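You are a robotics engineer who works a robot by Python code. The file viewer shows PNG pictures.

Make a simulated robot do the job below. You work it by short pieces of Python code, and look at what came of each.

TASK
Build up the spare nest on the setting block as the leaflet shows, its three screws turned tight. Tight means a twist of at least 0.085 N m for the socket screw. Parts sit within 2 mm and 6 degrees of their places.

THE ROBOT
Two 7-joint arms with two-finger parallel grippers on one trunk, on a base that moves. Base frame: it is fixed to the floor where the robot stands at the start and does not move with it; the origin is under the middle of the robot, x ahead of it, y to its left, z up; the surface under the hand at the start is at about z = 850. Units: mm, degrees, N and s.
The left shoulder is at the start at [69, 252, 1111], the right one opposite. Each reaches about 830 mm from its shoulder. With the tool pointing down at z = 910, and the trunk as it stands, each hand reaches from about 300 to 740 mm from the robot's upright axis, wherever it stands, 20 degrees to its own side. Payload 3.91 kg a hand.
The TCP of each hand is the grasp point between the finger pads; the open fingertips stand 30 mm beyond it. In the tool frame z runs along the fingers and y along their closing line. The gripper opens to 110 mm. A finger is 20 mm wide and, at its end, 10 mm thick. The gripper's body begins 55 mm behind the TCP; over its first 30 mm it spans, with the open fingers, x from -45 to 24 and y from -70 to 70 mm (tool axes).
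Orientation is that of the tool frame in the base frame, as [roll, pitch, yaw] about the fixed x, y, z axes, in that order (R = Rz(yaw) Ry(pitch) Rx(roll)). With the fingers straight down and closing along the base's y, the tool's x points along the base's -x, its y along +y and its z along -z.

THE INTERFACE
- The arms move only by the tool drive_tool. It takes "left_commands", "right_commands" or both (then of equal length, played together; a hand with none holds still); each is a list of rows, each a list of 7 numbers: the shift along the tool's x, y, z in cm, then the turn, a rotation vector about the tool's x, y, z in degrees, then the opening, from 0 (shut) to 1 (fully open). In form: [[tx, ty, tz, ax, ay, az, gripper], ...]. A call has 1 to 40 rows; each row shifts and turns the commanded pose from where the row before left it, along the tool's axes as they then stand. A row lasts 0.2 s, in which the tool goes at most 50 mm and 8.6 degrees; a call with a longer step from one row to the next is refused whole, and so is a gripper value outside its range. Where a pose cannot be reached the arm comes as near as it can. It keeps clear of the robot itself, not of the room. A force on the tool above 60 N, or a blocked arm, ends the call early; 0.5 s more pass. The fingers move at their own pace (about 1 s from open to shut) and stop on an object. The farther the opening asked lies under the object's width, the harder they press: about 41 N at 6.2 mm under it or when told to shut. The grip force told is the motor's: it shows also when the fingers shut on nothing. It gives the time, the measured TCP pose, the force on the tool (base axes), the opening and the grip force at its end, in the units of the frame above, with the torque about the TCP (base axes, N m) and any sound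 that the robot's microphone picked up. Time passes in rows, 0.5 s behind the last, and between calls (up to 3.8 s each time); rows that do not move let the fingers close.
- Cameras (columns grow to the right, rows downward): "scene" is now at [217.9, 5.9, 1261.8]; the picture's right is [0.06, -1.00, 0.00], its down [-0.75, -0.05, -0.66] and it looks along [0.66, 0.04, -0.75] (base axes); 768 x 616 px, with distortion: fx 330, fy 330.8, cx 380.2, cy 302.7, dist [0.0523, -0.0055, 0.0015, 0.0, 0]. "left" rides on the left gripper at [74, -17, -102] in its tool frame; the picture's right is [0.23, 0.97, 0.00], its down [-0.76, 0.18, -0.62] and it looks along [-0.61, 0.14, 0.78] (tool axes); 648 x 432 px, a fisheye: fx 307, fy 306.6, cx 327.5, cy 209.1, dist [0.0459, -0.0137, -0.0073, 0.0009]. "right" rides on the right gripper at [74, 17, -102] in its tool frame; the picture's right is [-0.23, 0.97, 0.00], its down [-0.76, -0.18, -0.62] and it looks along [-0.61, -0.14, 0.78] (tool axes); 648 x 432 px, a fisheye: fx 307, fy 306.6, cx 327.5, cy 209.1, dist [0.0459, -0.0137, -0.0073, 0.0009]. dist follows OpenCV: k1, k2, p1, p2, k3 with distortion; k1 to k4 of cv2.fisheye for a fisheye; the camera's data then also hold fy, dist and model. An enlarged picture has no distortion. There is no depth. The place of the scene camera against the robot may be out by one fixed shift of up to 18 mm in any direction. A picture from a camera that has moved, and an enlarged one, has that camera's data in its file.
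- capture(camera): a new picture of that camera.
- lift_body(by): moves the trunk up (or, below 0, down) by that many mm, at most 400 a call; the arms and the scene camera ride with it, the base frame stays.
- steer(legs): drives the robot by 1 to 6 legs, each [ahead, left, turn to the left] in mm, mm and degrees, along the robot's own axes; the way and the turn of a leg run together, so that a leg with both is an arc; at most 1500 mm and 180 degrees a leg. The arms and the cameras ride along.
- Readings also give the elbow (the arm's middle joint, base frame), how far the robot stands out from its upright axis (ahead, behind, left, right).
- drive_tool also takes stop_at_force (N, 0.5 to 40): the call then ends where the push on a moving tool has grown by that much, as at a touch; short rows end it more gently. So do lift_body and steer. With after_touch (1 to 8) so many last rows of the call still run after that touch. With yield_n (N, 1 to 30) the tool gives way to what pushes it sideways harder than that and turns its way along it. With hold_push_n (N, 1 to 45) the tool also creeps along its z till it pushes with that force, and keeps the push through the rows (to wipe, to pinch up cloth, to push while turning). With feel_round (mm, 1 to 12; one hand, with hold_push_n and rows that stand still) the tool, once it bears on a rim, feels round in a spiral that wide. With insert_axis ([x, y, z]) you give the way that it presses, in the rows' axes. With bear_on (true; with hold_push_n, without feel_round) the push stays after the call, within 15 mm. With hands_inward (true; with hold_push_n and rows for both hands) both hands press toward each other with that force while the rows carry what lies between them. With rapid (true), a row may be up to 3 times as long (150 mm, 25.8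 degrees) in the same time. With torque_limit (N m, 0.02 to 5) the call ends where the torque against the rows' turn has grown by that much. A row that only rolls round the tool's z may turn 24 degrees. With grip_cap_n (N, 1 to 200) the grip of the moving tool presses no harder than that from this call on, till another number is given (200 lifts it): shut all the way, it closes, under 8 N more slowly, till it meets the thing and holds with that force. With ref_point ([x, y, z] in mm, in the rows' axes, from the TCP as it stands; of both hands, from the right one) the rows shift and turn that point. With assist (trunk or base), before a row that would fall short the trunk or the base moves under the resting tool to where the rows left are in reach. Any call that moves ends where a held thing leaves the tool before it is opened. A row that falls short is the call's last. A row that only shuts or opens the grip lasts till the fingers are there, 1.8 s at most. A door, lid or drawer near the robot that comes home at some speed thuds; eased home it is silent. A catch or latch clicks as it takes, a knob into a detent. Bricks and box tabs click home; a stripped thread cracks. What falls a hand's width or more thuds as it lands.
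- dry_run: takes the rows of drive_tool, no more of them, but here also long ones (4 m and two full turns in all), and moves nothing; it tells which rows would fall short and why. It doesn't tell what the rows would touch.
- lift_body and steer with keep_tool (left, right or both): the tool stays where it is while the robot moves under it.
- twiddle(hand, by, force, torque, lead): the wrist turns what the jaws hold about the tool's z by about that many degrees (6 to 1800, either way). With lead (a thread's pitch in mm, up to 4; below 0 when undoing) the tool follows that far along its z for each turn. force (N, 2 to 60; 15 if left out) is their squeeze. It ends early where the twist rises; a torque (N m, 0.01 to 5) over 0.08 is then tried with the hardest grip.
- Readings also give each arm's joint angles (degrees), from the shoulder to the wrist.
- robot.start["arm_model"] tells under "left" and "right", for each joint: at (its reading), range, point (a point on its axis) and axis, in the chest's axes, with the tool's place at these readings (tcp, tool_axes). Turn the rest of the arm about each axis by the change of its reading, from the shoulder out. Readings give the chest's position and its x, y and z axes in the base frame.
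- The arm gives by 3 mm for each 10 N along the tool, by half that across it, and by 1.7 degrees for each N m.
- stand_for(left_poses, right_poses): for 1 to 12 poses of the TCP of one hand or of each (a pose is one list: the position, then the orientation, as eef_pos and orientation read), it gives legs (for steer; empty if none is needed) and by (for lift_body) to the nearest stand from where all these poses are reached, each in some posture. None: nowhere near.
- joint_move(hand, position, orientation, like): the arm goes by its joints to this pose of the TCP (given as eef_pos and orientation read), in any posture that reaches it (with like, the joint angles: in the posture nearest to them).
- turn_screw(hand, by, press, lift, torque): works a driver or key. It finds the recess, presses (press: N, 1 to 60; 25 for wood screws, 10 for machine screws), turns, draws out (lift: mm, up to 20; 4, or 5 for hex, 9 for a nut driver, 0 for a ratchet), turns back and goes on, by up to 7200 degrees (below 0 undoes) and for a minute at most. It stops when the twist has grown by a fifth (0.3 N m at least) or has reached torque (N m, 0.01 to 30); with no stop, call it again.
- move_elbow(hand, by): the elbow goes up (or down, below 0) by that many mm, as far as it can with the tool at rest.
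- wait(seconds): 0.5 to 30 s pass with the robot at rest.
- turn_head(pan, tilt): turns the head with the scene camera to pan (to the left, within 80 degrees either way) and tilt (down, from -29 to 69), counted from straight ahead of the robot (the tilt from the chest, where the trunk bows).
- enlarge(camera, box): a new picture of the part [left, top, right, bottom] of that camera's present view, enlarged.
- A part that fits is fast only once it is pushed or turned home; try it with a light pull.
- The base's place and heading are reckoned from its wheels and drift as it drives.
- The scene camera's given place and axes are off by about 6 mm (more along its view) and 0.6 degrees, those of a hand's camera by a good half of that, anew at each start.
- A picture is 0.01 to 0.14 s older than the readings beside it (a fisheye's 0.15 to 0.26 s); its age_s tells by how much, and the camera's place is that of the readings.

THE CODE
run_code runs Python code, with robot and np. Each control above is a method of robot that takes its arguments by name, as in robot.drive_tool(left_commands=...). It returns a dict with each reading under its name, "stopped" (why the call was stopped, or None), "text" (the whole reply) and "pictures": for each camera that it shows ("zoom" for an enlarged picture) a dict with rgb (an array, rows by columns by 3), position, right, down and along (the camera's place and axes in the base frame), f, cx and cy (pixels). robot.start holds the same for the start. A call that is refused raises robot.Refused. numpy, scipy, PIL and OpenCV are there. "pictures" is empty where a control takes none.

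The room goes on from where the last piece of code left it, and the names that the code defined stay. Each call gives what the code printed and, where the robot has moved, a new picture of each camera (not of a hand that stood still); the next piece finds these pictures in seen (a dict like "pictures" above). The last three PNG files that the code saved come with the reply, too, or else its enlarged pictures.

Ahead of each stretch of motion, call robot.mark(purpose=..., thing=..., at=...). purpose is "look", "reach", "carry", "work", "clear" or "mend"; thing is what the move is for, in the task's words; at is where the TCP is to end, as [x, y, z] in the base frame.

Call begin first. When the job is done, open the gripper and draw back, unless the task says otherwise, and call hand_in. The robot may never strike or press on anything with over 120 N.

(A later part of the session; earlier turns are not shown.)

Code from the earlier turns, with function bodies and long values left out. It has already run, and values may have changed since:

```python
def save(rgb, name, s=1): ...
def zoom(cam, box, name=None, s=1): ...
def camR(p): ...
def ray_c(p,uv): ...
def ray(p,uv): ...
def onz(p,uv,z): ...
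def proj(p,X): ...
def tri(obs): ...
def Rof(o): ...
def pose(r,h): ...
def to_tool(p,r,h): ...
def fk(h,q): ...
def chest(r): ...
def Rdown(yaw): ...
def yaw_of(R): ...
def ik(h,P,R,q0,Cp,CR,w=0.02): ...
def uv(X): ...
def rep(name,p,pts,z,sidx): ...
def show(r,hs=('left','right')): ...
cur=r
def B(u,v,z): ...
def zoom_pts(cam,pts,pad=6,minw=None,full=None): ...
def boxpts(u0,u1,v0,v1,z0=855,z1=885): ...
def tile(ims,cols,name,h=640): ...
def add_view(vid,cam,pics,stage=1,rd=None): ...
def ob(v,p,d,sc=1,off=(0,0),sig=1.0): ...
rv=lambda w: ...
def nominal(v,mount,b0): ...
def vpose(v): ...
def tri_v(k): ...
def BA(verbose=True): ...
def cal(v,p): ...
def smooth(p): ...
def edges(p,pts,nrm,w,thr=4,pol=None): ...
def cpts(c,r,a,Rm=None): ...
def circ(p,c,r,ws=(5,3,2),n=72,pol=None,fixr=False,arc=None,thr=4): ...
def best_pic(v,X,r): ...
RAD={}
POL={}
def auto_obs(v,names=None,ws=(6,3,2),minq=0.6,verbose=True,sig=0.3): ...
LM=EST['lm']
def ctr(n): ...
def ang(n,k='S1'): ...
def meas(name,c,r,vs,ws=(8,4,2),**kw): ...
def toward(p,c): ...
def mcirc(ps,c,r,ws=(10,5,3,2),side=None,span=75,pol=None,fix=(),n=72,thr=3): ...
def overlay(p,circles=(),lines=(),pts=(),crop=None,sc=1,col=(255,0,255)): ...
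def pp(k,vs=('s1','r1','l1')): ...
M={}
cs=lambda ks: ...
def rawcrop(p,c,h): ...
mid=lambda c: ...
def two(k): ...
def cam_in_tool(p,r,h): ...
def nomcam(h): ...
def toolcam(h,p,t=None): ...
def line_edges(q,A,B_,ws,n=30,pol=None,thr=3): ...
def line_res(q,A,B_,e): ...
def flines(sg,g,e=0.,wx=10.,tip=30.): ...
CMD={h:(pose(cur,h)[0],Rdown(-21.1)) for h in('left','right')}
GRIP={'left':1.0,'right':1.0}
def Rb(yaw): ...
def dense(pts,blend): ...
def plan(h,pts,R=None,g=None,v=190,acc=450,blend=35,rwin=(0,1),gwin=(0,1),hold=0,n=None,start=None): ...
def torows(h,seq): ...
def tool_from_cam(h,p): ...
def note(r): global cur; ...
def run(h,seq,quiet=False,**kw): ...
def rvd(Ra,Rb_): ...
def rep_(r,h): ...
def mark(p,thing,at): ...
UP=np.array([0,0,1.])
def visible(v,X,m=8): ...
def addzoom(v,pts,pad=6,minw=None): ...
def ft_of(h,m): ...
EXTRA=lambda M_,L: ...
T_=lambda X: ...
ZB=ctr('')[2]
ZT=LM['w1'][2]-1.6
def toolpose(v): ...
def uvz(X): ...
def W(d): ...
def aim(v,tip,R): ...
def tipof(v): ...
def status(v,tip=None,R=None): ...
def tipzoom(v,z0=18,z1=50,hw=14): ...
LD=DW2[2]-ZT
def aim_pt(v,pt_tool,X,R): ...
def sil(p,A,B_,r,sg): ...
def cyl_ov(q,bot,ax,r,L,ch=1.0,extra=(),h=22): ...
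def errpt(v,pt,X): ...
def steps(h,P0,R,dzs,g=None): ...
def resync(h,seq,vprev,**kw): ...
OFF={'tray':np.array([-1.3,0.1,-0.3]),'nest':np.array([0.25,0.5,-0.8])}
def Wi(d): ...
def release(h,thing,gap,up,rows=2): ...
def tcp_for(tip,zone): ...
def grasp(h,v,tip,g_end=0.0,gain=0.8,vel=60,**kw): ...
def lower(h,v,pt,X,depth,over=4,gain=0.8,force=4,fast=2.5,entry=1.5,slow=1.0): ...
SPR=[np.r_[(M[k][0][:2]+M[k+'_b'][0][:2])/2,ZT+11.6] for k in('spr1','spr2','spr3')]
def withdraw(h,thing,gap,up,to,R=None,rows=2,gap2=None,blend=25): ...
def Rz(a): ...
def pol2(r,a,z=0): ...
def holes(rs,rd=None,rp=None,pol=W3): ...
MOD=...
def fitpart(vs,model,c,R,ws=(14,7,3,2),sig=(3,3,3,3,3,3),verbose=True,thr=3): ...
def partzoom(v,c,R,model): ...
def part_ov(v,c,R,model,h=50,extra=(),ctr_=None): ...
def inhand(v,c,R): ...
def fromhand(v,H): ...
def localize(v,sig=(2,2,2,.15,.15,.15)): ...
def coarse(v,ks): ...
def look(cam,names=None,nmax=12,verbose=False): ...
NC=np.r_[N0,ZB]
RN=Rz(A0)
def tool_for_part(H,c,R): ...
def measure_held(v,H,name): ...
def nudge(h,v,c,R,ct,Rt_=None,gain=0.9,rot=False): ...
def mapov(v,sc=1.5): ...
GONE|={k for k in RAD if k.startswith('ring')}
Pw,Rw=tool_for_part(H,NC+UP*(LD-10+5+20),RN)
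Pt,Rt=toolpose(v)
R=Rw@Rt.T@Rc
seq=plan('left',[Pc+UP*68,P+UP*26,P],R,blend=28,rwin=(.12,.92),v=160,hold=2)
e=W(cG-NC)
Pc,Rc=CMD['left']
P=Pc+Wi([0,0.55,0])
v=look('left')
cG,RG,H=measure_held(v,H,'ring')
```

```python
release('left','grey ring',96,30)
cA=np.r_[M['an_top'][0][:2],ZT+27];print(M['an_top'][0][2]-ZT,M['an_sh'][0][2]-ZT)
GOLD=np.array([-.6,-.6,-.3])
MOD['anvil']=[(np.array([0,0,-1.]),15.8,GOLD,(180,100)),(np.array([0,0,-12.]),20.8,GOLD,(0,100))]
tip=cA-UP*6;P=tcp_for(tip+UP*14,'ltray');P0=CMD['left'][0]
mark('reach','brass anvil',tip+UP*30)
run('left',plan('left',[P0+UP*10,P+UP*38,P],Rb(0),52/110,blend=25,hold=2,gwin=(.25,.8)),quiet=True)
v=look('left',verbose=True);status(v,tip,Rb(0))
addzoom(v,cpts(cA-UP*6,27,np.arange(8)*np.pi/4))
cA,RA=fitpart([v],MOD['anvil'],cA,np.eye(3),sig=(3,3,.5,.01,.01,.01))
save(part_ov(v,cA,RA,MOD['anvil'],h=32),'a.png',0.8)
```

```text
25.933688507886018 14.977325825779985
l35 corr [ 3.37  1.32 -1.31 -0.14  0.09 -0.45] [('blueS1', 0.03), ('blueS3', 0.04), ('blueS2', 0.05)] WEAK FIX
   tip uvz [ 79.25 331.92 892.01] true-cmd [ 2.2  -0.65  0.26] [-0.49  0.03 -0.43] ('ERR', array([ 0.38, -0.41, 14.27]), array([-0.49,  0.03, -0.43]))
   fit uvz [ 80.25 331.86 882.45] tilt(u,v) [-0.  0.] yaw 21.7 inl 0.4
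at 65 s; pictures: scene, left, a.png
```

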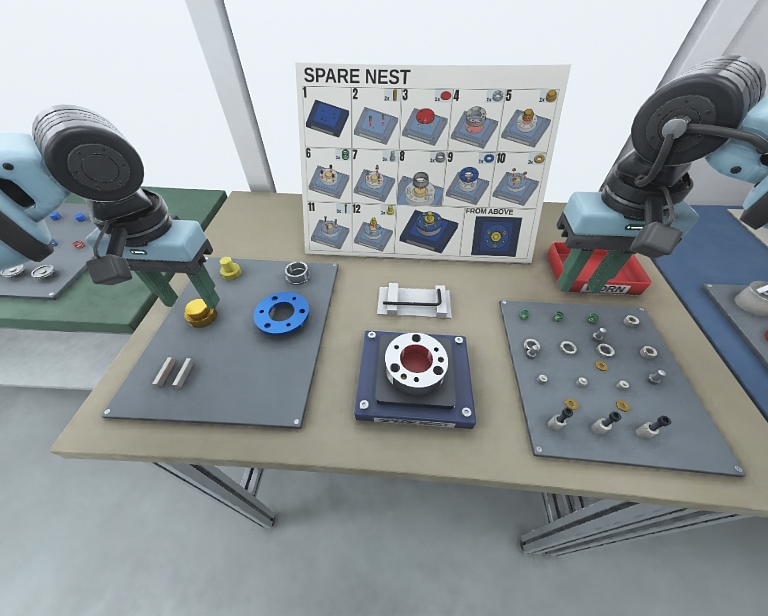

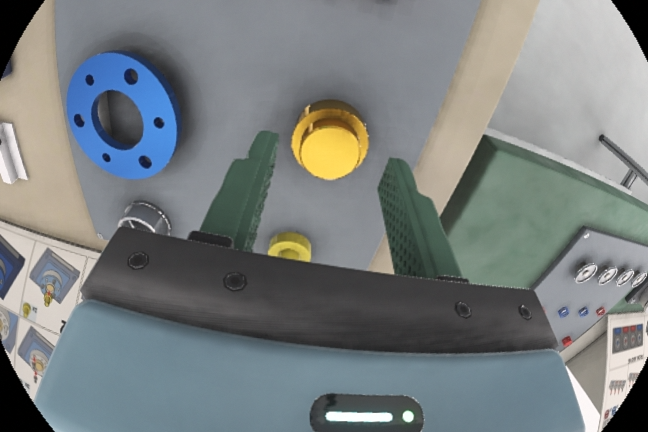

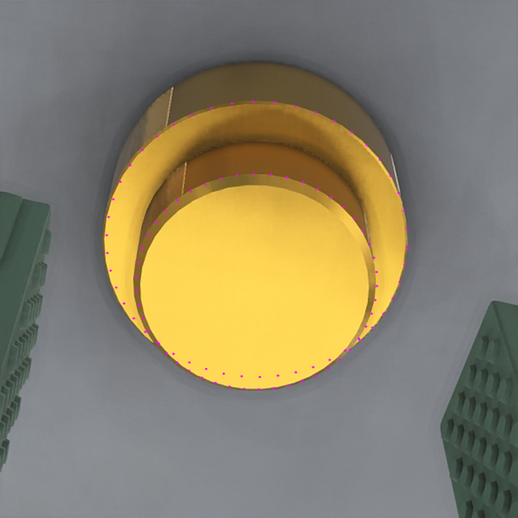

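```python
cB,RB=ctr('blue'),Rz(ang('blue')-60)
cB,RB=fitpart(['s1','r1','l1','s0'],MOD['blue'],cB,RB,ws=(5,3,2))
def add_part_lms(name,c,R,model):
    for i,it in enumerate(model):
        if it[1]<25: LM[f'{name}{i}']=c+R@it[0];RAD[f'{name}{i}']=it[1];POL[f'{name}{i}']=np.array(it[2],float)
GONE|={'blueS1','blueS2','blueS3','an'}
add_part_lms('blue',cB,RB,MOD['blue'])
MOD['anvil']=[(np.array([0,0,0.]),14.75,GOLD,(0,110)),(np.array([0,0,-1.]),15.75,GOLD,(180,100)),(np.array([0,0,-12.]),20.72,GOLD,(0,100))]
v=look('left',verbose=True);status(v,tip,Rb(0));vA1=v
addzoom(v,cpts(cA-UP*6,25,np.arange(8)*np.pi/4))
cA,RA=fitpart([v],MOD['anvil'],np.r_[cA[:2],ZT+27],np.eye(3),sig=(3,3,.01,.01,.01,.01))
tip=cA-UP*6
v=grasp('left',v,tip);status(v,tip,Rb(0))
addzoom(v,cpts(cA-UP*6,25,np.arange(8)*np.pi/4))
cA,RA=fitpart([v],MOD['anvil'],cA,np.eye(3),sig=(3,3,.01,.01,.01,.01));H=inhand(v,cA,RA);print(H[0])
save(part_ov(v,cA,RA,MOD['anvil'],h=30),'a.png',0.8)
```

```text
fit uvz [ 85.07 205.1  875.28] tilt(u,v) [0.43 0.11] yaw 35.01 inl 0.97
l36 corr [ 3.36  0.98 -1.33 -0.07  0.14 -0.34] [('blue4', 0.01), ('blue0', 0.01), ('blue7', 0.02), ('blue2', 0.01), ('blue3', 0.02), ('blue1', 0.01), ('blue5', 0.01)] 
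   tip uvz [ 79.16 331.86 891.91] true-cmd [ 2.15 -0.74  0.16] [-0.44  0.11 -0.31] ('ERR', array([ 0.29, -0.47, 14.16]), array([-0.44,  0.11, -0.31]))
   fit uvz [ 79.56 331.44 883.74] tilt(u,v) [0. 0.] yaw 21.7 inl 0.47
t 66.4 stopped None
  left [785.4, 349.8, 907.9] [-179.6, 0.0, 158.4] F [-0.2, 0.0, -1.2] T [-0.02, -0.06, 0.02] gap 30.7 gf 40.9 q [109.5, 52.3, -79.5, 98.2, 84.9, -93.5, 44.5]
   left_mean force [0.25, 0.2, 0.2]
   right_mean force [-0.07, -0.07, -0.02]
   read-cmd [-2.48 -2.1   0.32] [-0.37  0.15  0.1 ]
   tip uvz [ 79.83 331.72 877.33] true-cmd [ 2.48 -0.6  -0.25] [-0.34  0.07 -0.22] ('ERR', array([ 0.27,  0.28, -0.41]), array([-0.34,  0.07, -0.22]))
   fit uvz [ 79.96 331.75 883.74] tilt(u,v) [0. 0.] yaw 21.7 inl 0.39
[-0.13 -0.   23.58]
at 66 s; pictures: scene, left, a.png
```

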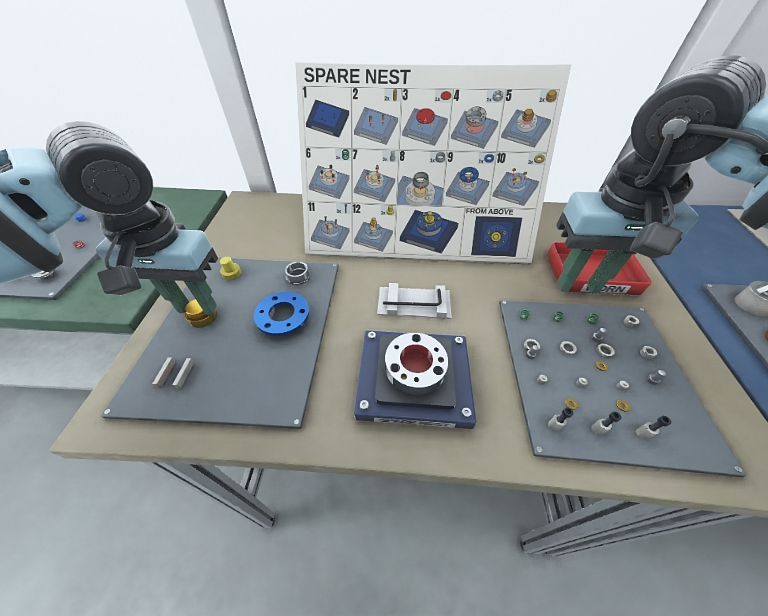

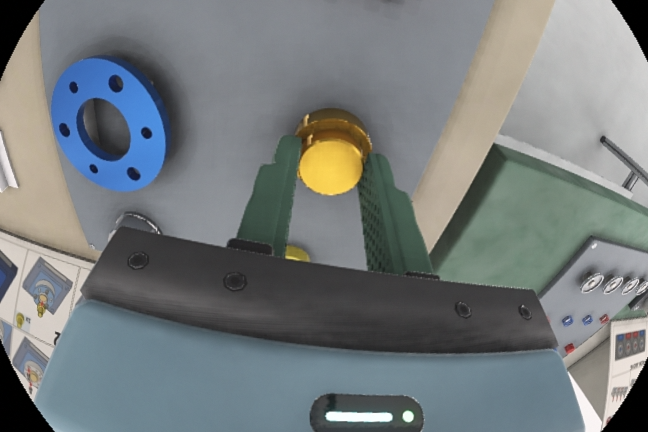

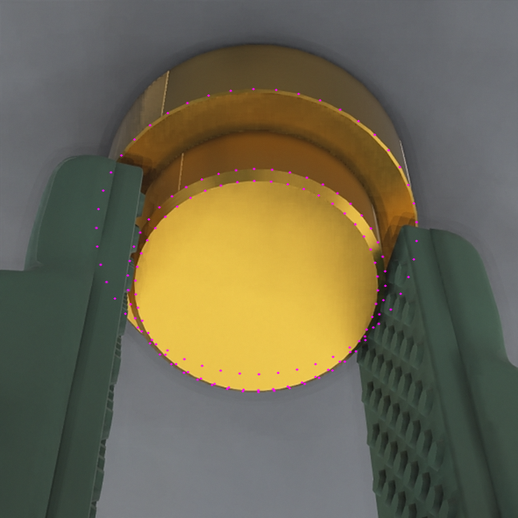

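```python
vs_=look('scene',['b_nl','b_nr','b_fl','b_fr','l_nr','c_nl','c_fl'])
cG=np.r_[cG[:2],ZB+22.85];addzoom(vs_,cpts(cG,42,np.arange(8)*np.pi/4))
cG,RG=fitpart([vs_],MOD['ring'],cG,RG,ws=(5,3,2),sig=(1,1,.02,.02,.02,1))
bot_t=H[0]+H[1]@np.array([0,0,-27.])
Pt,Rt=toolpose(v);Pc,Rc=CMD['left'];R=Rb(0)
P=cG+UP*5-R@bot_t-Wi([0.8,-0.4,0.1])
mark('carry','brass anvil',P-UP*25)
run('left',plan('left',[Pc+UP*70,P+UP*22,P],R,blend=28,v=180,hold=2))
v=look('left');status(v)
partzoom(v,cG,RG,MOD['ring'][:8]);cG,RG=fitpart([v],MOD['ring'][:9],cG,RG,ws=(5,3,2),sig=(1,1,.2,.1,.1,1))
c,R_=fromhand(v,H);addzoom(v,cpts(c-UP*10,25,np.arange(8)*np.pi/4))
c2,R2=fitpart([v],MOD['anvil'],c,R_,sig=(1,1,.02,.5,.5,.01),ws=(5,3,2));print('slip',W(c2-c),rvd(R2,R_))
e=errpt(v,bot_t,cG)
save(part_ov(v,c,R_,MOD['anvil'],h=32,ctr_=c-UP*18,extra=[(cG,21.1),(c-R_[:,2]*27,20.8)]),'a.png')
```

```text
fit uvz [  0.07   0.27 901.37] tilt(u,v) [-0.1  -0.01] yaw 0.24 inl 1.0
t 69.7 stopped None
  left [589.7, 71.2, 958.9] [180.0, 0.1, 158.3] F [-0.8, -0.5, -3.2] T [-0.05, 0.01, 0.01] gap 30.7 gf 40.7 q [116.6, 8.3, -81.4, 95.4, 88.5, -98.3, 86.2]
   left_mean force [-0.28, -0.11, -2.29]
   right_mean force [-0.4, -0.04, -0.31]
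   read-cmd [-2.69 -1.2   2.05] [-0.04 -0.09  0.  ]
   tip uvz [ -0.53   0.01 926.93] true-cmd [ 0.38 -0.39  0.07] [-0.21  0.05 -0.21] 
   fit uvz [ -0.04   0.29 901.62] tilt(u,v) [-0.12 -0.03] yaw 0.18 inl 0.6
   fit uvz [ -0.38  -0.   933.34] tilt(u,v) [-0.13  0.54] yaw 21.71 inl 0.45
slip [ 0.02 -0.03 -0.01] [-0.03  0.62  0.  ]
   point error uvz [-0.35 -0.2   4.72] tilt [-0.21  0.05]
at 70 s; pictures: scene, left, a.png
```

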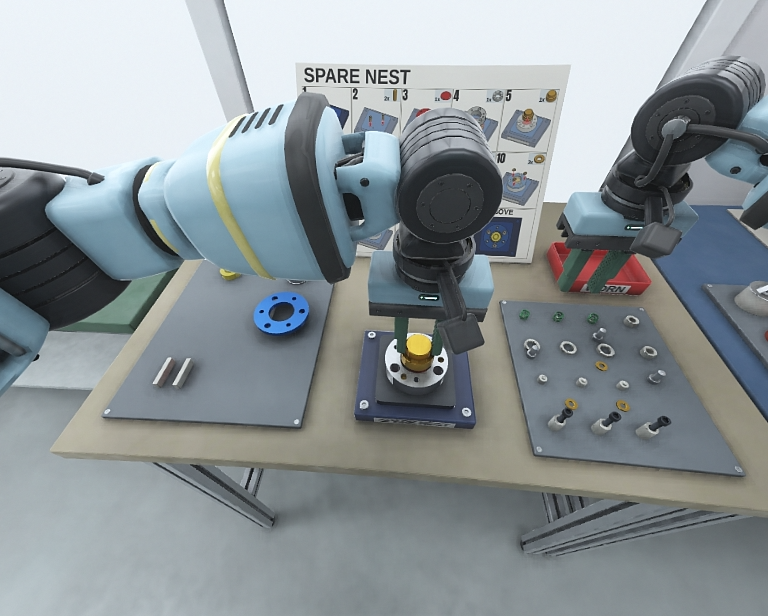

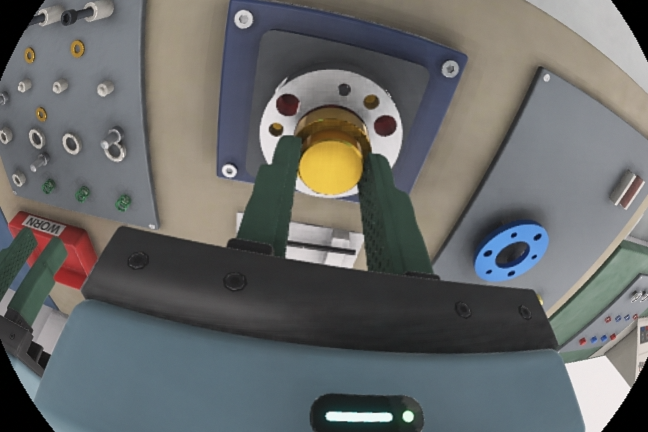

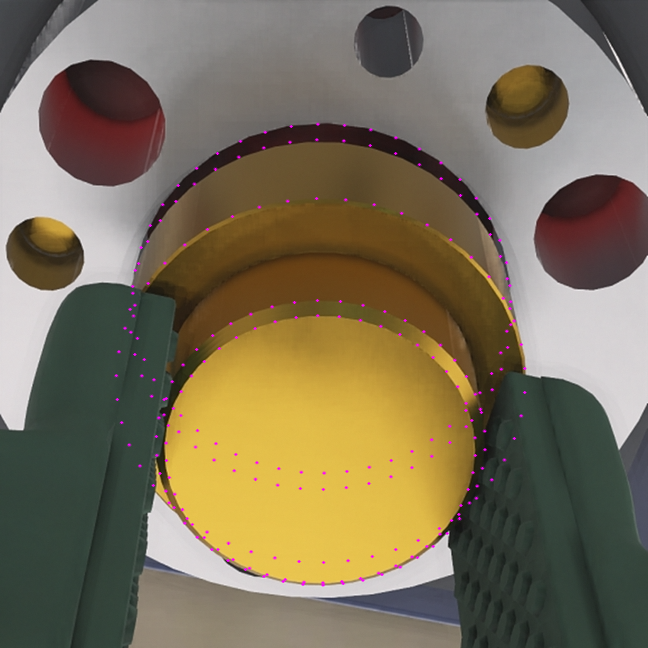

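```python
def ptw(v,pt): Pt,Rt=toolpose(v);return Pt+Rt@np.array(pt)
v=nudge('left',v,ptw(v,bot_t),None,cG+UP*1.5,gain=0.8);e=errpt(v,bot_t,cG)
if np.hypot(*e[:2])<0.7:
    v=lower('left',v,bot_t,cG,19.9,gain=0.8,force=5,entry=3,over=3)
c,R_=fromhand(v,H);addzoom(v,cpts(c-UP*10,25,np.arange(8)*np.pi/4))
c2,R2=fitpart([v],MOD['anvil'],c,R_,sig=(1,1,.02,.5,.5,.01),ws=(5,3,2));print('slip',W(c2-c),'top',c2[2]-ZB)
save(part_ov(v,c,R_,MOD['anvil'],h=32,ctr_=c-UP*5,extra=[(cG,21.1)]),'a.png',0.8)
```

```text
tip uvz [ -0.23   0.66 923.5 ] true-cmd [ 0.41  0.08 -0.13] [-0.18  0.07 -0.23] 
   point error uvz [-0.06  0.46  1.3 ] tilt [-0.18  0.07]
stopped: stopped in row 17 (left hand): the force F [0.2, -0.2, -2.7] gap 30.7 []
   tip uvz [ -0.03   0.04 902.15] true-cmd [ 0.57 -0.15 -0.13] [-0.22  0.07 -0.23] 
   point error uvz [  0.14  -0.17 -20.05] tilt [-0.22  0.07]
   fit uvz [  0.08  -0.04 908.57] tilt(u,v) [-0.48  0.56] yaw 21.69 inl 0.35
slip [-0.02 -0.1   0.  ] top 30.054863266370944
at 75 s; pictures: scene, left, a.png
```

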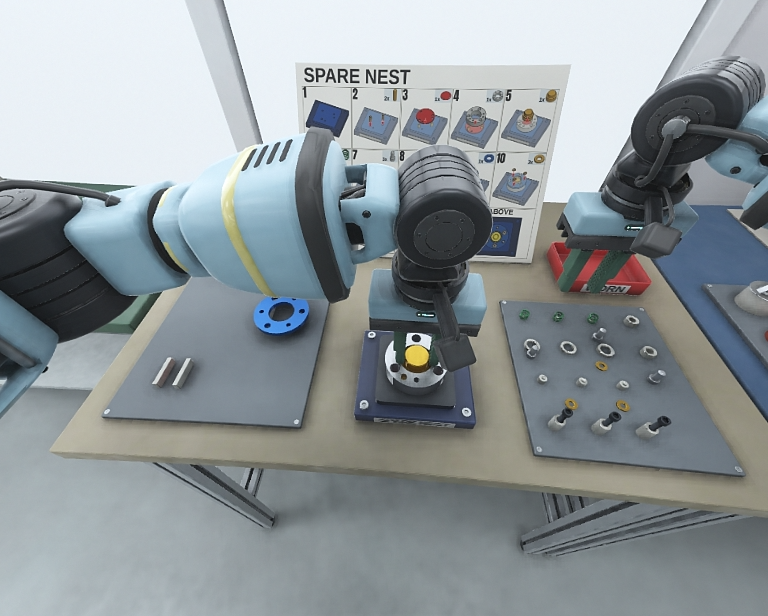

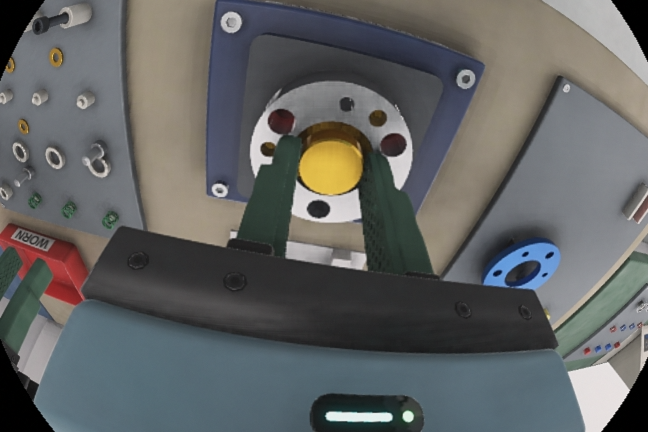

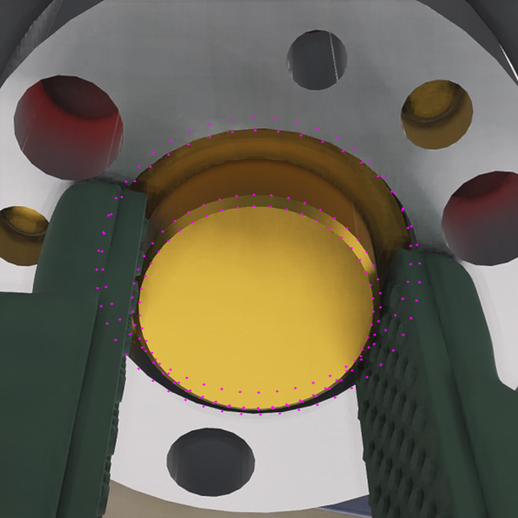

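```python
cS=np.r_[M['sl_out'][0][:2],ZT+19]
withdraw('left','brass anvil',50,45,tcp_for(cS+UP*70,'ltray'),gap2=58)
vs_=look('scene',['b_nl','b_nr','b_fl','b_fr','l_nr','c_nl','c_fl'])
cG=np.r_[cG[:2],ZB+22.95];addzoom(vs_,cpts(cG,42,np.arange(8)*np.pi/4))
cG,RG=fitpart([vs_],MOD['ring'][:9],cG,RG,ws=(5,3,2),sig=(1,1,.02,.02,.02,1))
OFF['tray']=np.array([-1.4,-0.3,-0.9]);OFF['nest']=np.array([-0.1,0.6,-1.1])
GRN=np.array([.7,-.1,.7])
MOD['spring']=[(np.array([0,0,-0.4]),5.6,GRN,(180,85))]
def hover_pick(h,thing,tip,yaw,gap,dz,zone,lift=0,rise=28,v=190):
    P=tcp_for(tip+UP*dz,zone);P0=CMD[h][0]
    mark('reach',thing,tip+UP*30)
    pts=[P0+UP*lift] if lift else []
    if np.linalg.norm((P-P0)[:2])>15: pts+=[np.r_[P[:2],max(P[2]+rise,0)]]
    run(h,plan(h,pts+[P],Rb(yaw),gap/110,blend=25,hold=2,v=v,rwin=(.1,.9)),quiet=True)
    v_=look(h);status(v_,tip,Rb(yaw));return v_
tip=SPR[1]-UP*5.5
v=hover_pick('right','spring',tip,0,28,12,'tray')
p=tipzoom(v,25,55);cs_,_=fitpart([v],MOD['spring'],SPR[1],np.eye(3),sig=(2,2,.01,.01,.01,.01),ws=(7,3,2))
save(overlay(p,[(SPR[1]-UP*.4,5.6),(SPR[1]-UP*11.2,5.6)],crop=(SPR[1]-UP*5,12)),'a.png',0.8)
```

```text
fit uvz [ -0.11   0.27 901.46] tilt(u,v) [-0.12 -0.03] yaw 0.25 inl 1.0
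   tip uvz [ 114.4  -220.44  874.25] true-cmd [-1.98 -0.9  -1.5 ] [-0.12  0.17 -0.28] ('ERR', array([-0.67, -0.66, 11.4 ]), array([-0.12,  0.17, -0.28]))
   fit uvz [ 114.96 -219.59  868.34] tilt(u,v) [-0.  0.] yaw 21.7 inl 0.45
at 80 s; pictures: scene, right, left, a.png
```

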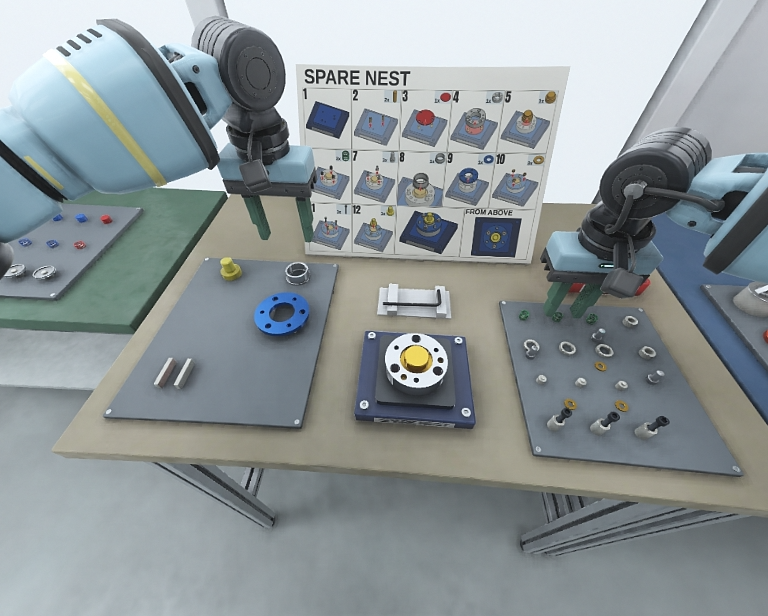

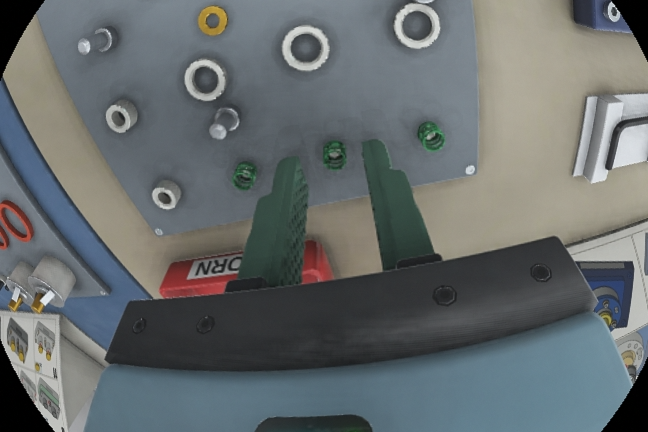

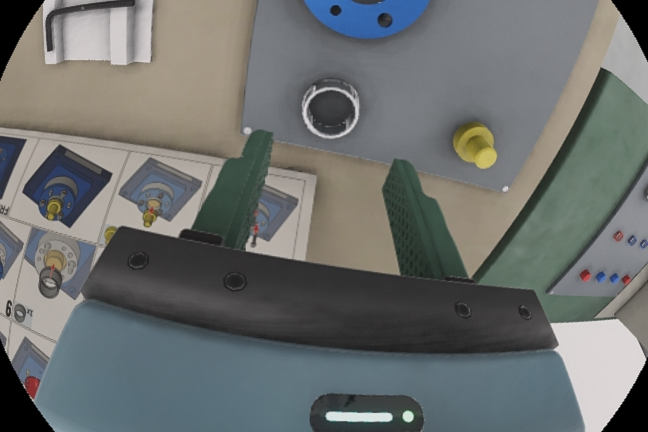

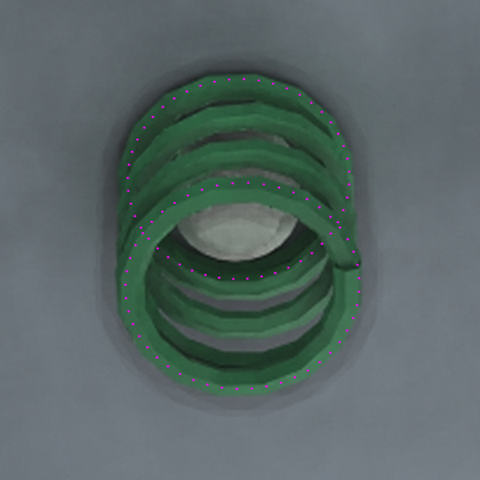

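```python
MOD['spring']=[(np.array([0,0,-0.5]),5.92,GRN,(180,85)),(np.array([0,0,-11.1]),5.92,GRN,(0,70))]
add_part_lms('rn',cG,RG,MOD['ring'][:8])
def pocket(i): return LM['rn%d'%(5+i)]
cs_,_=fitpart([v],MOD['spring'],SPR[1],np.eye(3),sig=(2,2,.01,.01,.01,.01),ws=(7,3,2))
tip=cs_-UP*5.5
v=grasp('right',v,tip,grip_cap_n=12);status(v,tip,Rb(0))
p=tipzoom(v,20,45);cs_,Rs=fitpart([v],MOD['spring'],cs_,np.eye(3),sig=(2,2,.01,.5,.5,.01),ws=(7,3,2));H=inhand(v,cs_,Rs);print(H[0])
save(overlay(p,[(cs_+Rs@it[0],it[1],Rs) for it in MOD['spring']],crop=(cs_-UP*5,12)),'a.png',0.8)
```

```text
fit uvz [ 114.8  -219.89  868.34] tilt(u,v) [0. 0.] yaw 21.7 inl 0.53
t 82.2 stopped None
  right [618.4, -175.3, 893.9] [-179.9, -0.1, 158.2] F [0.4, -0.3, 0.5] T [-0.03, 0.0, -0.03] gap 11.1 gf 16.1 q [118.5, 42.5, -94.9, 89.6, -90.1, 85.2, -132.1]
   left_mean force [-0.09, 0.1, -0.04]
   right_mean force [-0.06, -0.13, -0.09]
   read-cmd [-2.13 -0.2  -0.44] [-0.06  0.13 -0.1 ]
   tip uvz [ 115.22 -219.86  863.45] true-cmd [-1.49 -0.74 -0.89] [-0.14  0.14 -0.25] ('ERR', array([0.42, 0.03, 0.6 ]), array([-0.14,  0.14, -0.25]))
   fit uvz [ 114.56 -220.08  868.34] tilt(u,v) [ 0.44 -0.09] yaw 21.7 inl 0.32
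[ 0.68 -0.24 25.11]
at 82 s; pictures: scene, right, a.png
```

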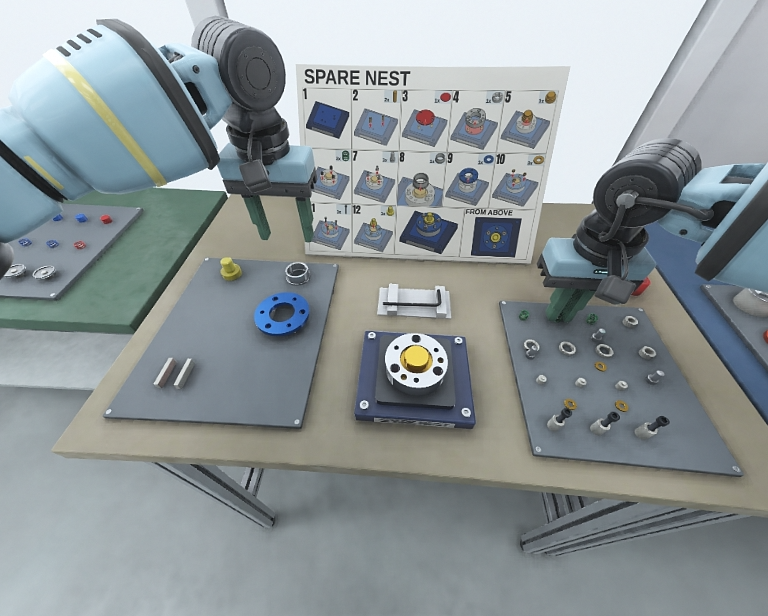

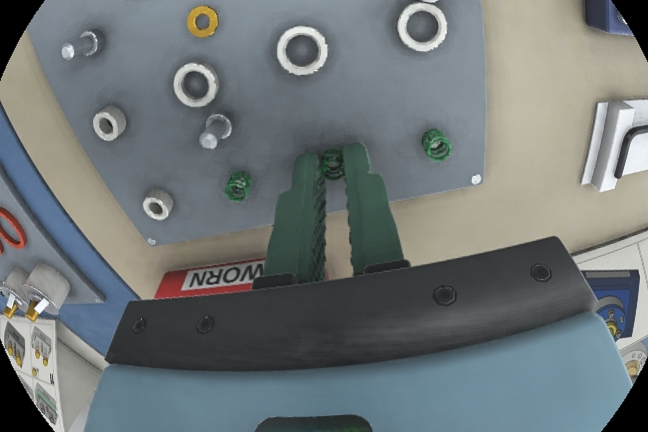

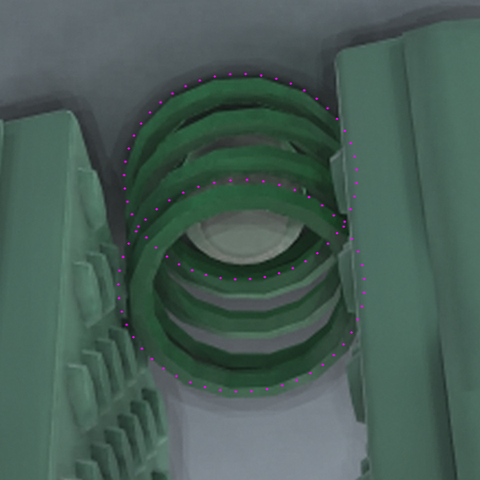

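```python
def carry(h,thing,pt,X,dz,yaw,zone,lift,rise=20,v=190,end_dz=0):
    Pc,Rc=CMD[h];R=Rb(yaw);P=np.array(X)+UP*dz-R@np.array(pt)-Wi(OFF[zone])
    mark('carry',thing,P-UP*(dz+end_dz))
    run(h,plan(h,[Pc+UP*lift,P+UP*rise,P],R,blend=26,v=v,hold=2,rwin=(.15,.9)),quiet=True)
    v_=look(h);status(v_);errpt(v_,pt,X);return v_
def spring_check(v,H,X):
    c,R_=fromhand(v,H);p=tipzoom(v,20,48)
    c2,R2=fitpart([v],MOD['spring'],c,R_,sig=(1,1,.01,.5,.5,.01),ws=(5,3,2),verbose=False);print('   slip',W(c2-c),W(rvd(R2,R_)))
    return overlay(p,[(c+R_@it[0],it[1],R_) for it in MOD['spring']]+[(X,6.5)],crop=(c-UP*8,13))
H=(H[0]*[1,0.3,1],H[1]);bot_t=H[0]+np.array([0,0,11.6])
v=carry('right','spring',bot_t,pocket(0),3.5,0,'nest',66,end_dz=6)
save(spring_check(v,H,pocket(0)),'a.png',0.8)
```

```text
tip uvz [ 31.86  -0.46 910.85] true-cmd [ 0.31 -0.23 -1.93] [-0.2   0.23 -0.31] 
   point error uvz [ 0.27 -0.96  2.67] tilt [-0.2   0.23]
   slip [ 0.45 -0.06  0.  ] [-0.29  0.72  0.  ]
at 85 s; pictures: scene, right, a.png
```

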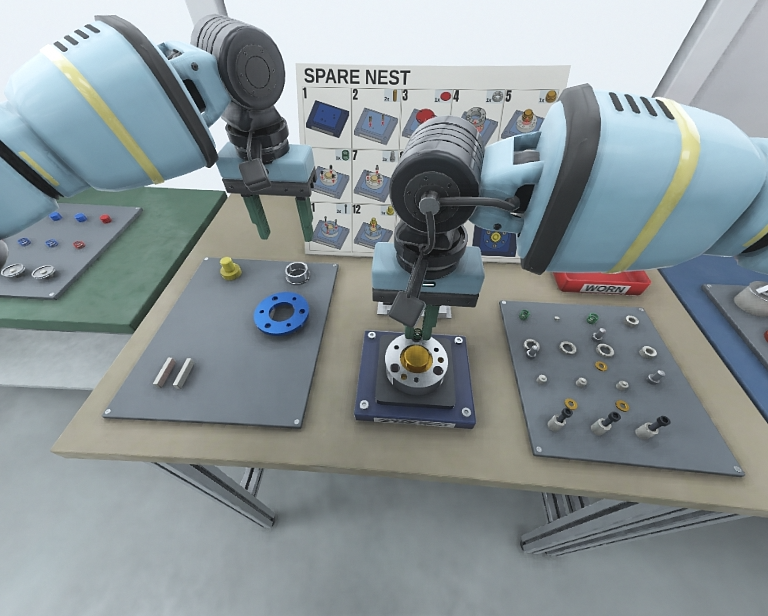

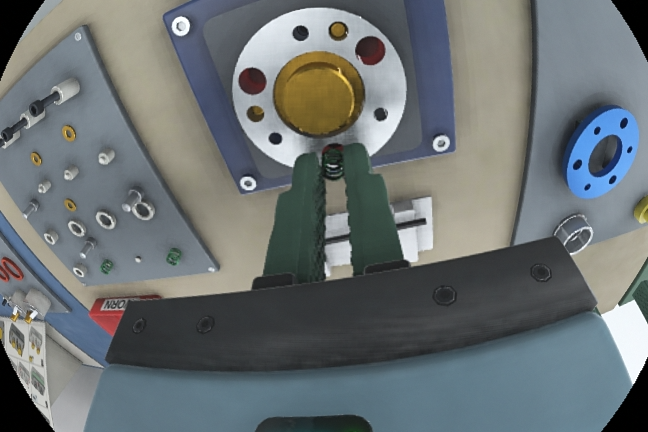

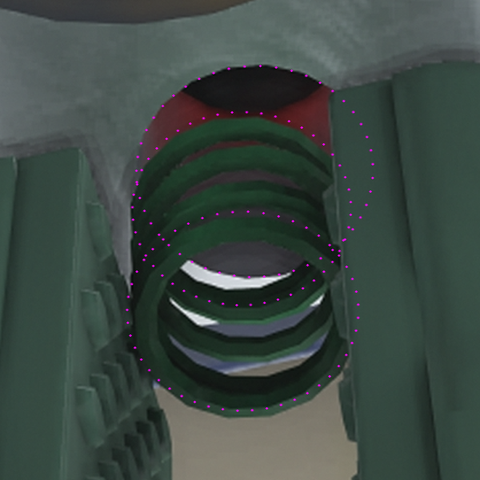

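```python
H=(H[0]+[-0.35,0,0],H[1]);bot_t=H[0]+np.array([0,0,11.6])
def centre(h,v,pt,X,dz=1.2,tol=0.35,gain=0.8):
    e=W(ptw(v,pt)-X)
    for i in range(2):
        if np.hypot(*e[:2])<tol: break
        v=nudge(h,v,ptw(v,pt),None,np.array(X)+UP*min(dz,max(e[2],0.8)),gain=gain);e=errpt(v,pt,X);tol=max(tol,0.55)
    return v
v=centre('right',v,bot_t,pocket(0))
v=lower('right',v,bot_t,pocket(0),5.0,over=0,gain=0.7,force=2.5,slow=1.0)
save(spring_check(v,H,pocket(0)),'a.png',0.8)
```

```text
tip uvz [ 32.16   0.42 909.9 ] true-cmd [ 1.09 -0.16 -1.41] [-0.13  0.19 -0.3 ] 
   point error uvz [ 0.92 -0.07  1.73] tilt [-0.13  0.19]
   tip uvz [ 31.09   0.43 909.96] true-cmd [ 0.74 -0.2  -0.82] [-0.14  0.17 -0.27] 
   point error uvz [-0.14 -0.06  1.78] tilt [-0.14  0.17]
stopped: no F [-0.1, -0.7, -0.3] gap 11.1 []
   tip uvz [ 31.31   0.82 903.48] true-cmd [ 0.86  0.15 -0.41] [-0.16  0.18 -0.28] 
   point error uvz [ 0.07  0.32 -4.7 ] tilt [-0.16  0.18]
   slip [ 0.17 -0.22 -0.  ] [-0.47 -0.18 -0.  ]
at 89 s; pictures: scene, right, a.png
```

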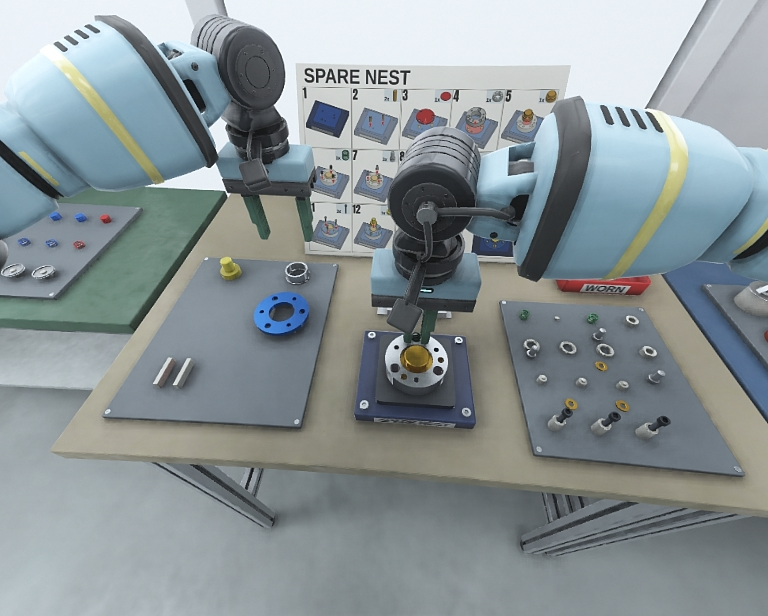

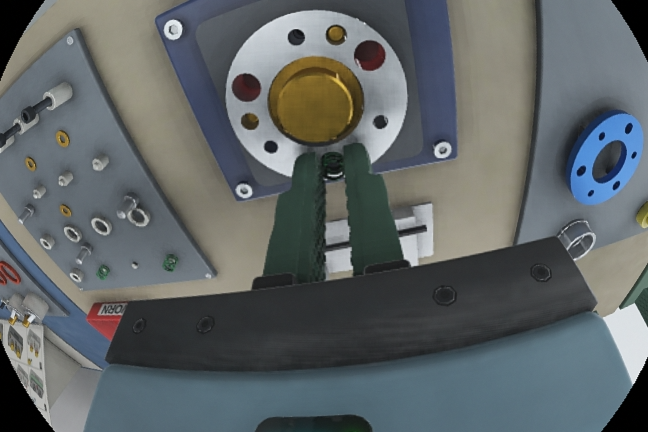

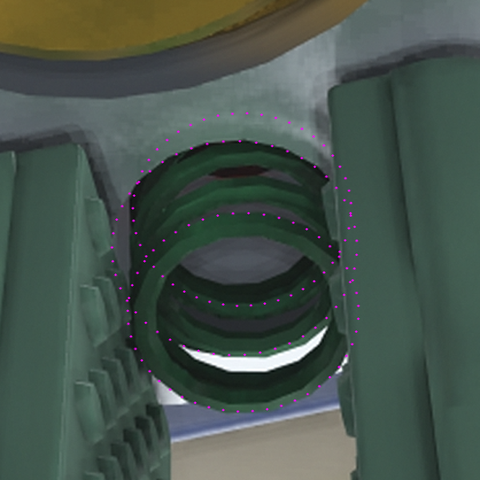

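```python
def release(h,thing,gap,up,rows=2,hold=0):
    P,R=CMD[h];mark('clear',thing,P+UP*up);g0=GRIP[h]
    seq=[(P,R,gap/110)]*rows;GRIP[h]=gap/110
    seq+=plan(h,[P+UP*up],v=90,acc=300,hold=hold);GRIP[h]=g0
    return run(h,seq,quiet=True)
def peek(cam,X,h=14,circles=(),names=None):
    v_=look(cam,names);p=cal(v_,addzoom(v_,cpts(X,h,np.arange(8)*np.pi/4),minw=50));return overlay(p,circles,crop=(X,h))
SN=['b_nl','b_nr','b_fl','b_fr','l_nr','c_nl','c_fl']
release('right','spring',26,20)
im=peek('right',pocket(0),12,[(pocket(0)-UP*8.8,5.9)])
tip=SPR[0]-UP*5.5
v=hover_pick('right','spring',tip,-20,26,12,'tray',lift=8,rise=45)
tile([im,peek('scene',pocket(0),12,[(pocket(0)-UP*8.8,5.9)],SN)],2,'a.png',400)
```

```text
tip uvz [ 116.33 -170.7   874.79] true-cmd [-0.05 -1.25 -0.95] [-0.    0.1  -0.21] ('ERR', array([ 1.3 , -0.95, 11.95]), array([-0.  ,  0.1 , -0.21]))
at 92 s; pictures: scene, right, a.png
```

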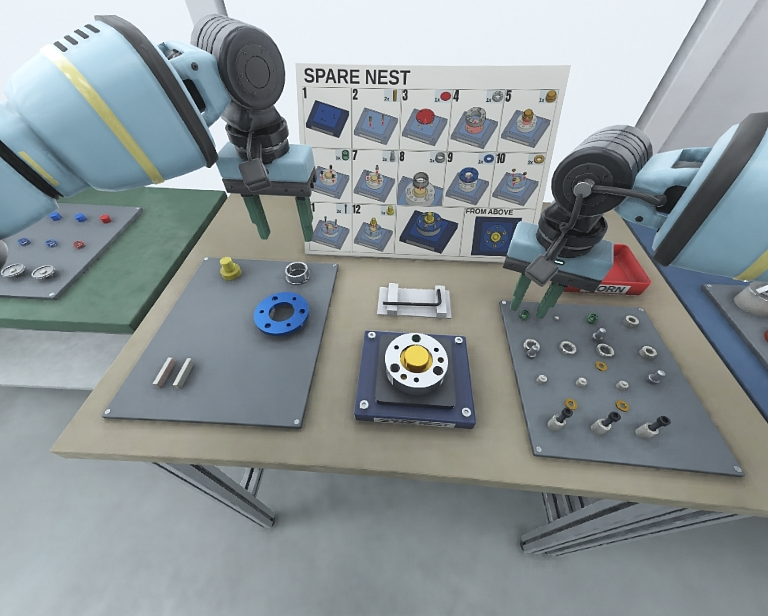

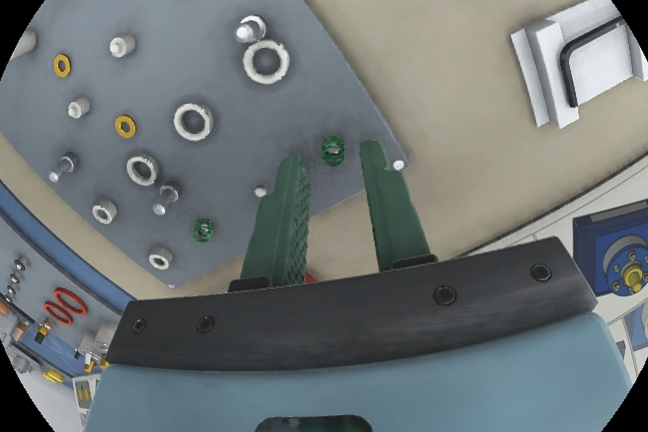

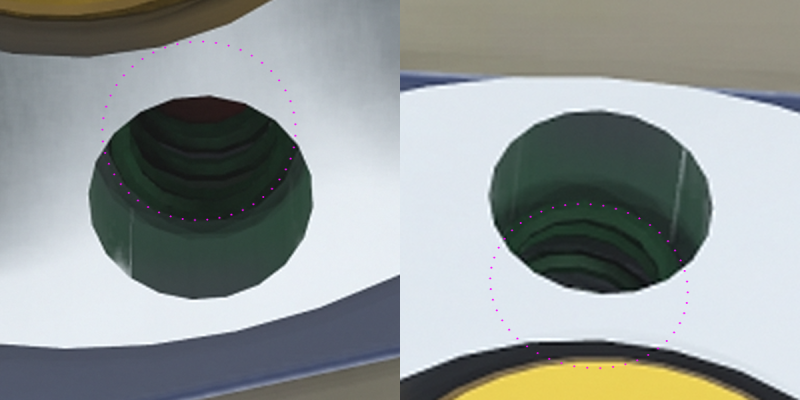

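```python
def take_spring(v,i,yaw):
    tipzoom(v,25,55);c,_=fitpart([v],MOD['spring'][:1],SPR[i],np.eye(3),sig=(2,2,.01,.01,.01,.01),ws=(7,3,2))
    assert np.linalg.norm(c-SPR[i])<1.0
    c=(c+SPR[i])/2;tip=c-UP*5.5
    v=grasp('right',v,tip,grip_cap_n=12);status(v,tip,Rb(yaw))
    assert 10<cur['right_finger_gap']<12.5
    H=inhand(v,c,np.eye(3));print(H[0]);H=(H[0]*[1,0,1]+[0,-0.1,0],H[1]);return v,H,H[0]+np.array([0,0,11.6])
v,H,bot_t=take_spring(v,0,-20)
OFF['nest']=np.array([0.3,0.1,-1.1])
v=carry('right','spring',bot_t,pocket(1),3.5,-45,'nest',72,rise=24,end_dz=5)
save(spring_check(v,H,pocket(1)),'a.png',0.8)
```

```text
fit uvz [ 115.11 -169.97  868.34] tilt(u,v) [-0. -0.] yaw 21.7 inl 0.6
t 94.8 stopped None
  right [635.4, -129.1, 894.5] [-179.9, 0.0, 138.2] F [0.3, 0.0, -0.2] T [-0.03, -0.04, 0.02] gap 11.2 gf 18.6 q [119.2, 36.5, -95.6, 89.1, -89.6, 84.7, -106.8]
   left_mean force [0.07, -0.03, -0.01]
   right_mean force [-0.06, 0.23, -0.14]
   read-cmd [-2.44 -1.21  0.7 ] [-0.07  0.07 -0.1 ]
   tip uvz [ 114.89 -169.43  863.  ] true-cmd [-0.51 -0.65 -0.79] [-0.01  0.02 -0.12] ('ERR', array([-0.18,  0.43,  0.16]), array([-0.01,  0.02, -0.12]))
[-0.31 -0.34 24.66]
   tip uvz [-15.79  28.24 911.2 ] true-cmd [ 0.58  1.09 -1.06] [-0.18  0.36 -0.07] 
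   point error uvz [0.05 0.88 3.54] tilt [-0.18  0.36]
   slip [-0.52  0.19 -0.  ] [ 0.01 -0.16  0.  ]
at 98 s; pictures: scene, right, a.png
```

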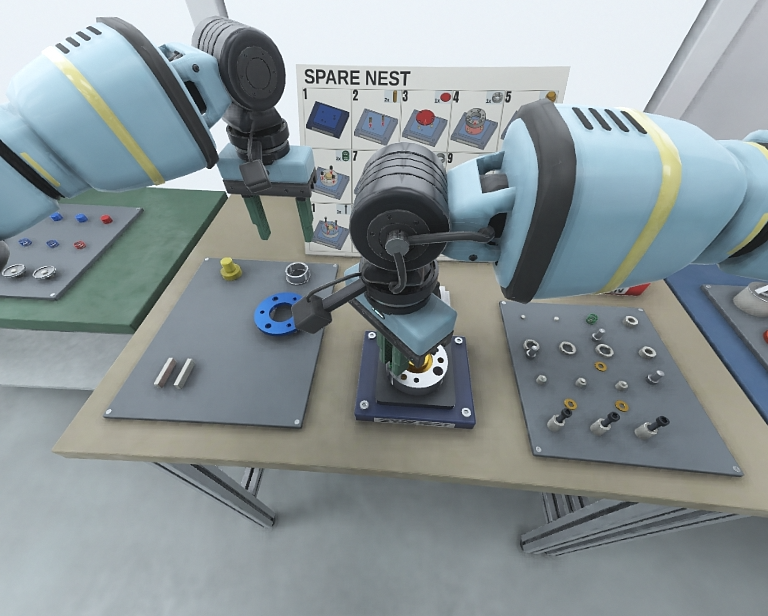

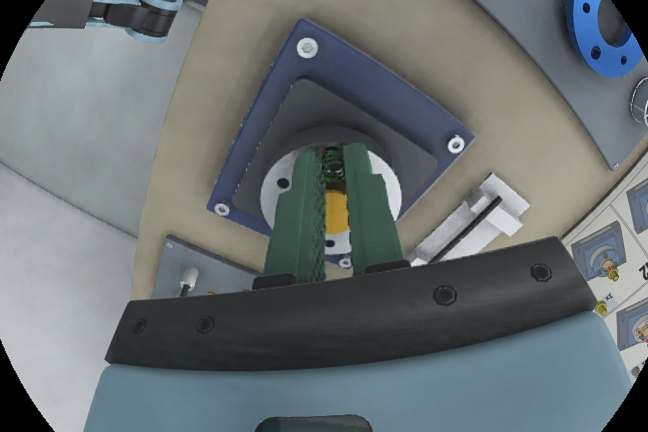

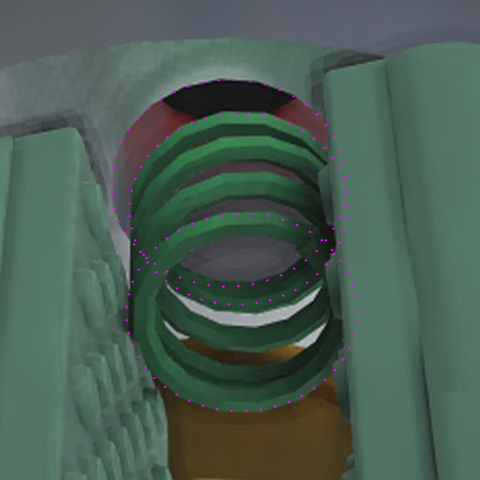

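```python
def put_spring(v,H,bot_t,i):
    v=centre('right',v,bot_t,pocket(i))
    v=lower('right',v,bot_t,pocket(i),5.0,over=0,gain=0.7,force=2.5,slow=1.0)
    im=spring_check(v,H,pocket(i));e=W(ptw(v,bot_t)-pocket(i))
    assert e[2]<-3.5 and np.hypot(*e[:2])<0.8,e
    release('right','spring',24,22);return im
im=put_spring(v,H,bot_t,1)
v=hover_pick('right','spring',SPR[2]-UP*5.5,15,26,12,'tray',lift=8,rise=45)
tile([im,peek('scene',pocket(1),12,[(pocket(1)-UP*8.8,5.9)],SN)],2,'a.png',400)
```

```text
tip uvz [-14.69  27.08 909.12] true-cmd [ 1.71  0.61 -0.8 ] [-0.13  0.36 -0.02] 
   point error uvz [ 1.15 -0.27  1.46] tilt [-0.13  0.36]
   tip uvz [-15.64  27.24 908.83] true-cmd [ 1.69  0.56 -0.83] [-0.14  0.38 -0.01] 
   point error uvz [ 0.2  -0.11  1.17] tilt [-0.14  0.38]
stopped: no F [-1.3, -0.1, -0.1] gap 11.2 []
   tip uvz [-16.07  27.81 902.92] true-cmd [ 1.44  1.04 -0.16] [-0.12  0.46 -0.05] 
   point error uvz [-0.25  0.46 -4.74] tilt [-0.12  0.46]
   slip [ 0.05 -0.02  0.  ] [ 0.02 -0.12  0.  ]
   tip uvz [ 115.72 -270.46  874.63] true-cmd [-0.93 -0.96 -1.11] [ 0.14  0.02 -0.44] ('ERR', array([ 0.46, -0.59, 11.79]), array([ 0.14,  0.02, -0.44]))
at 106 s; pictures: scene, right, a.png
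```

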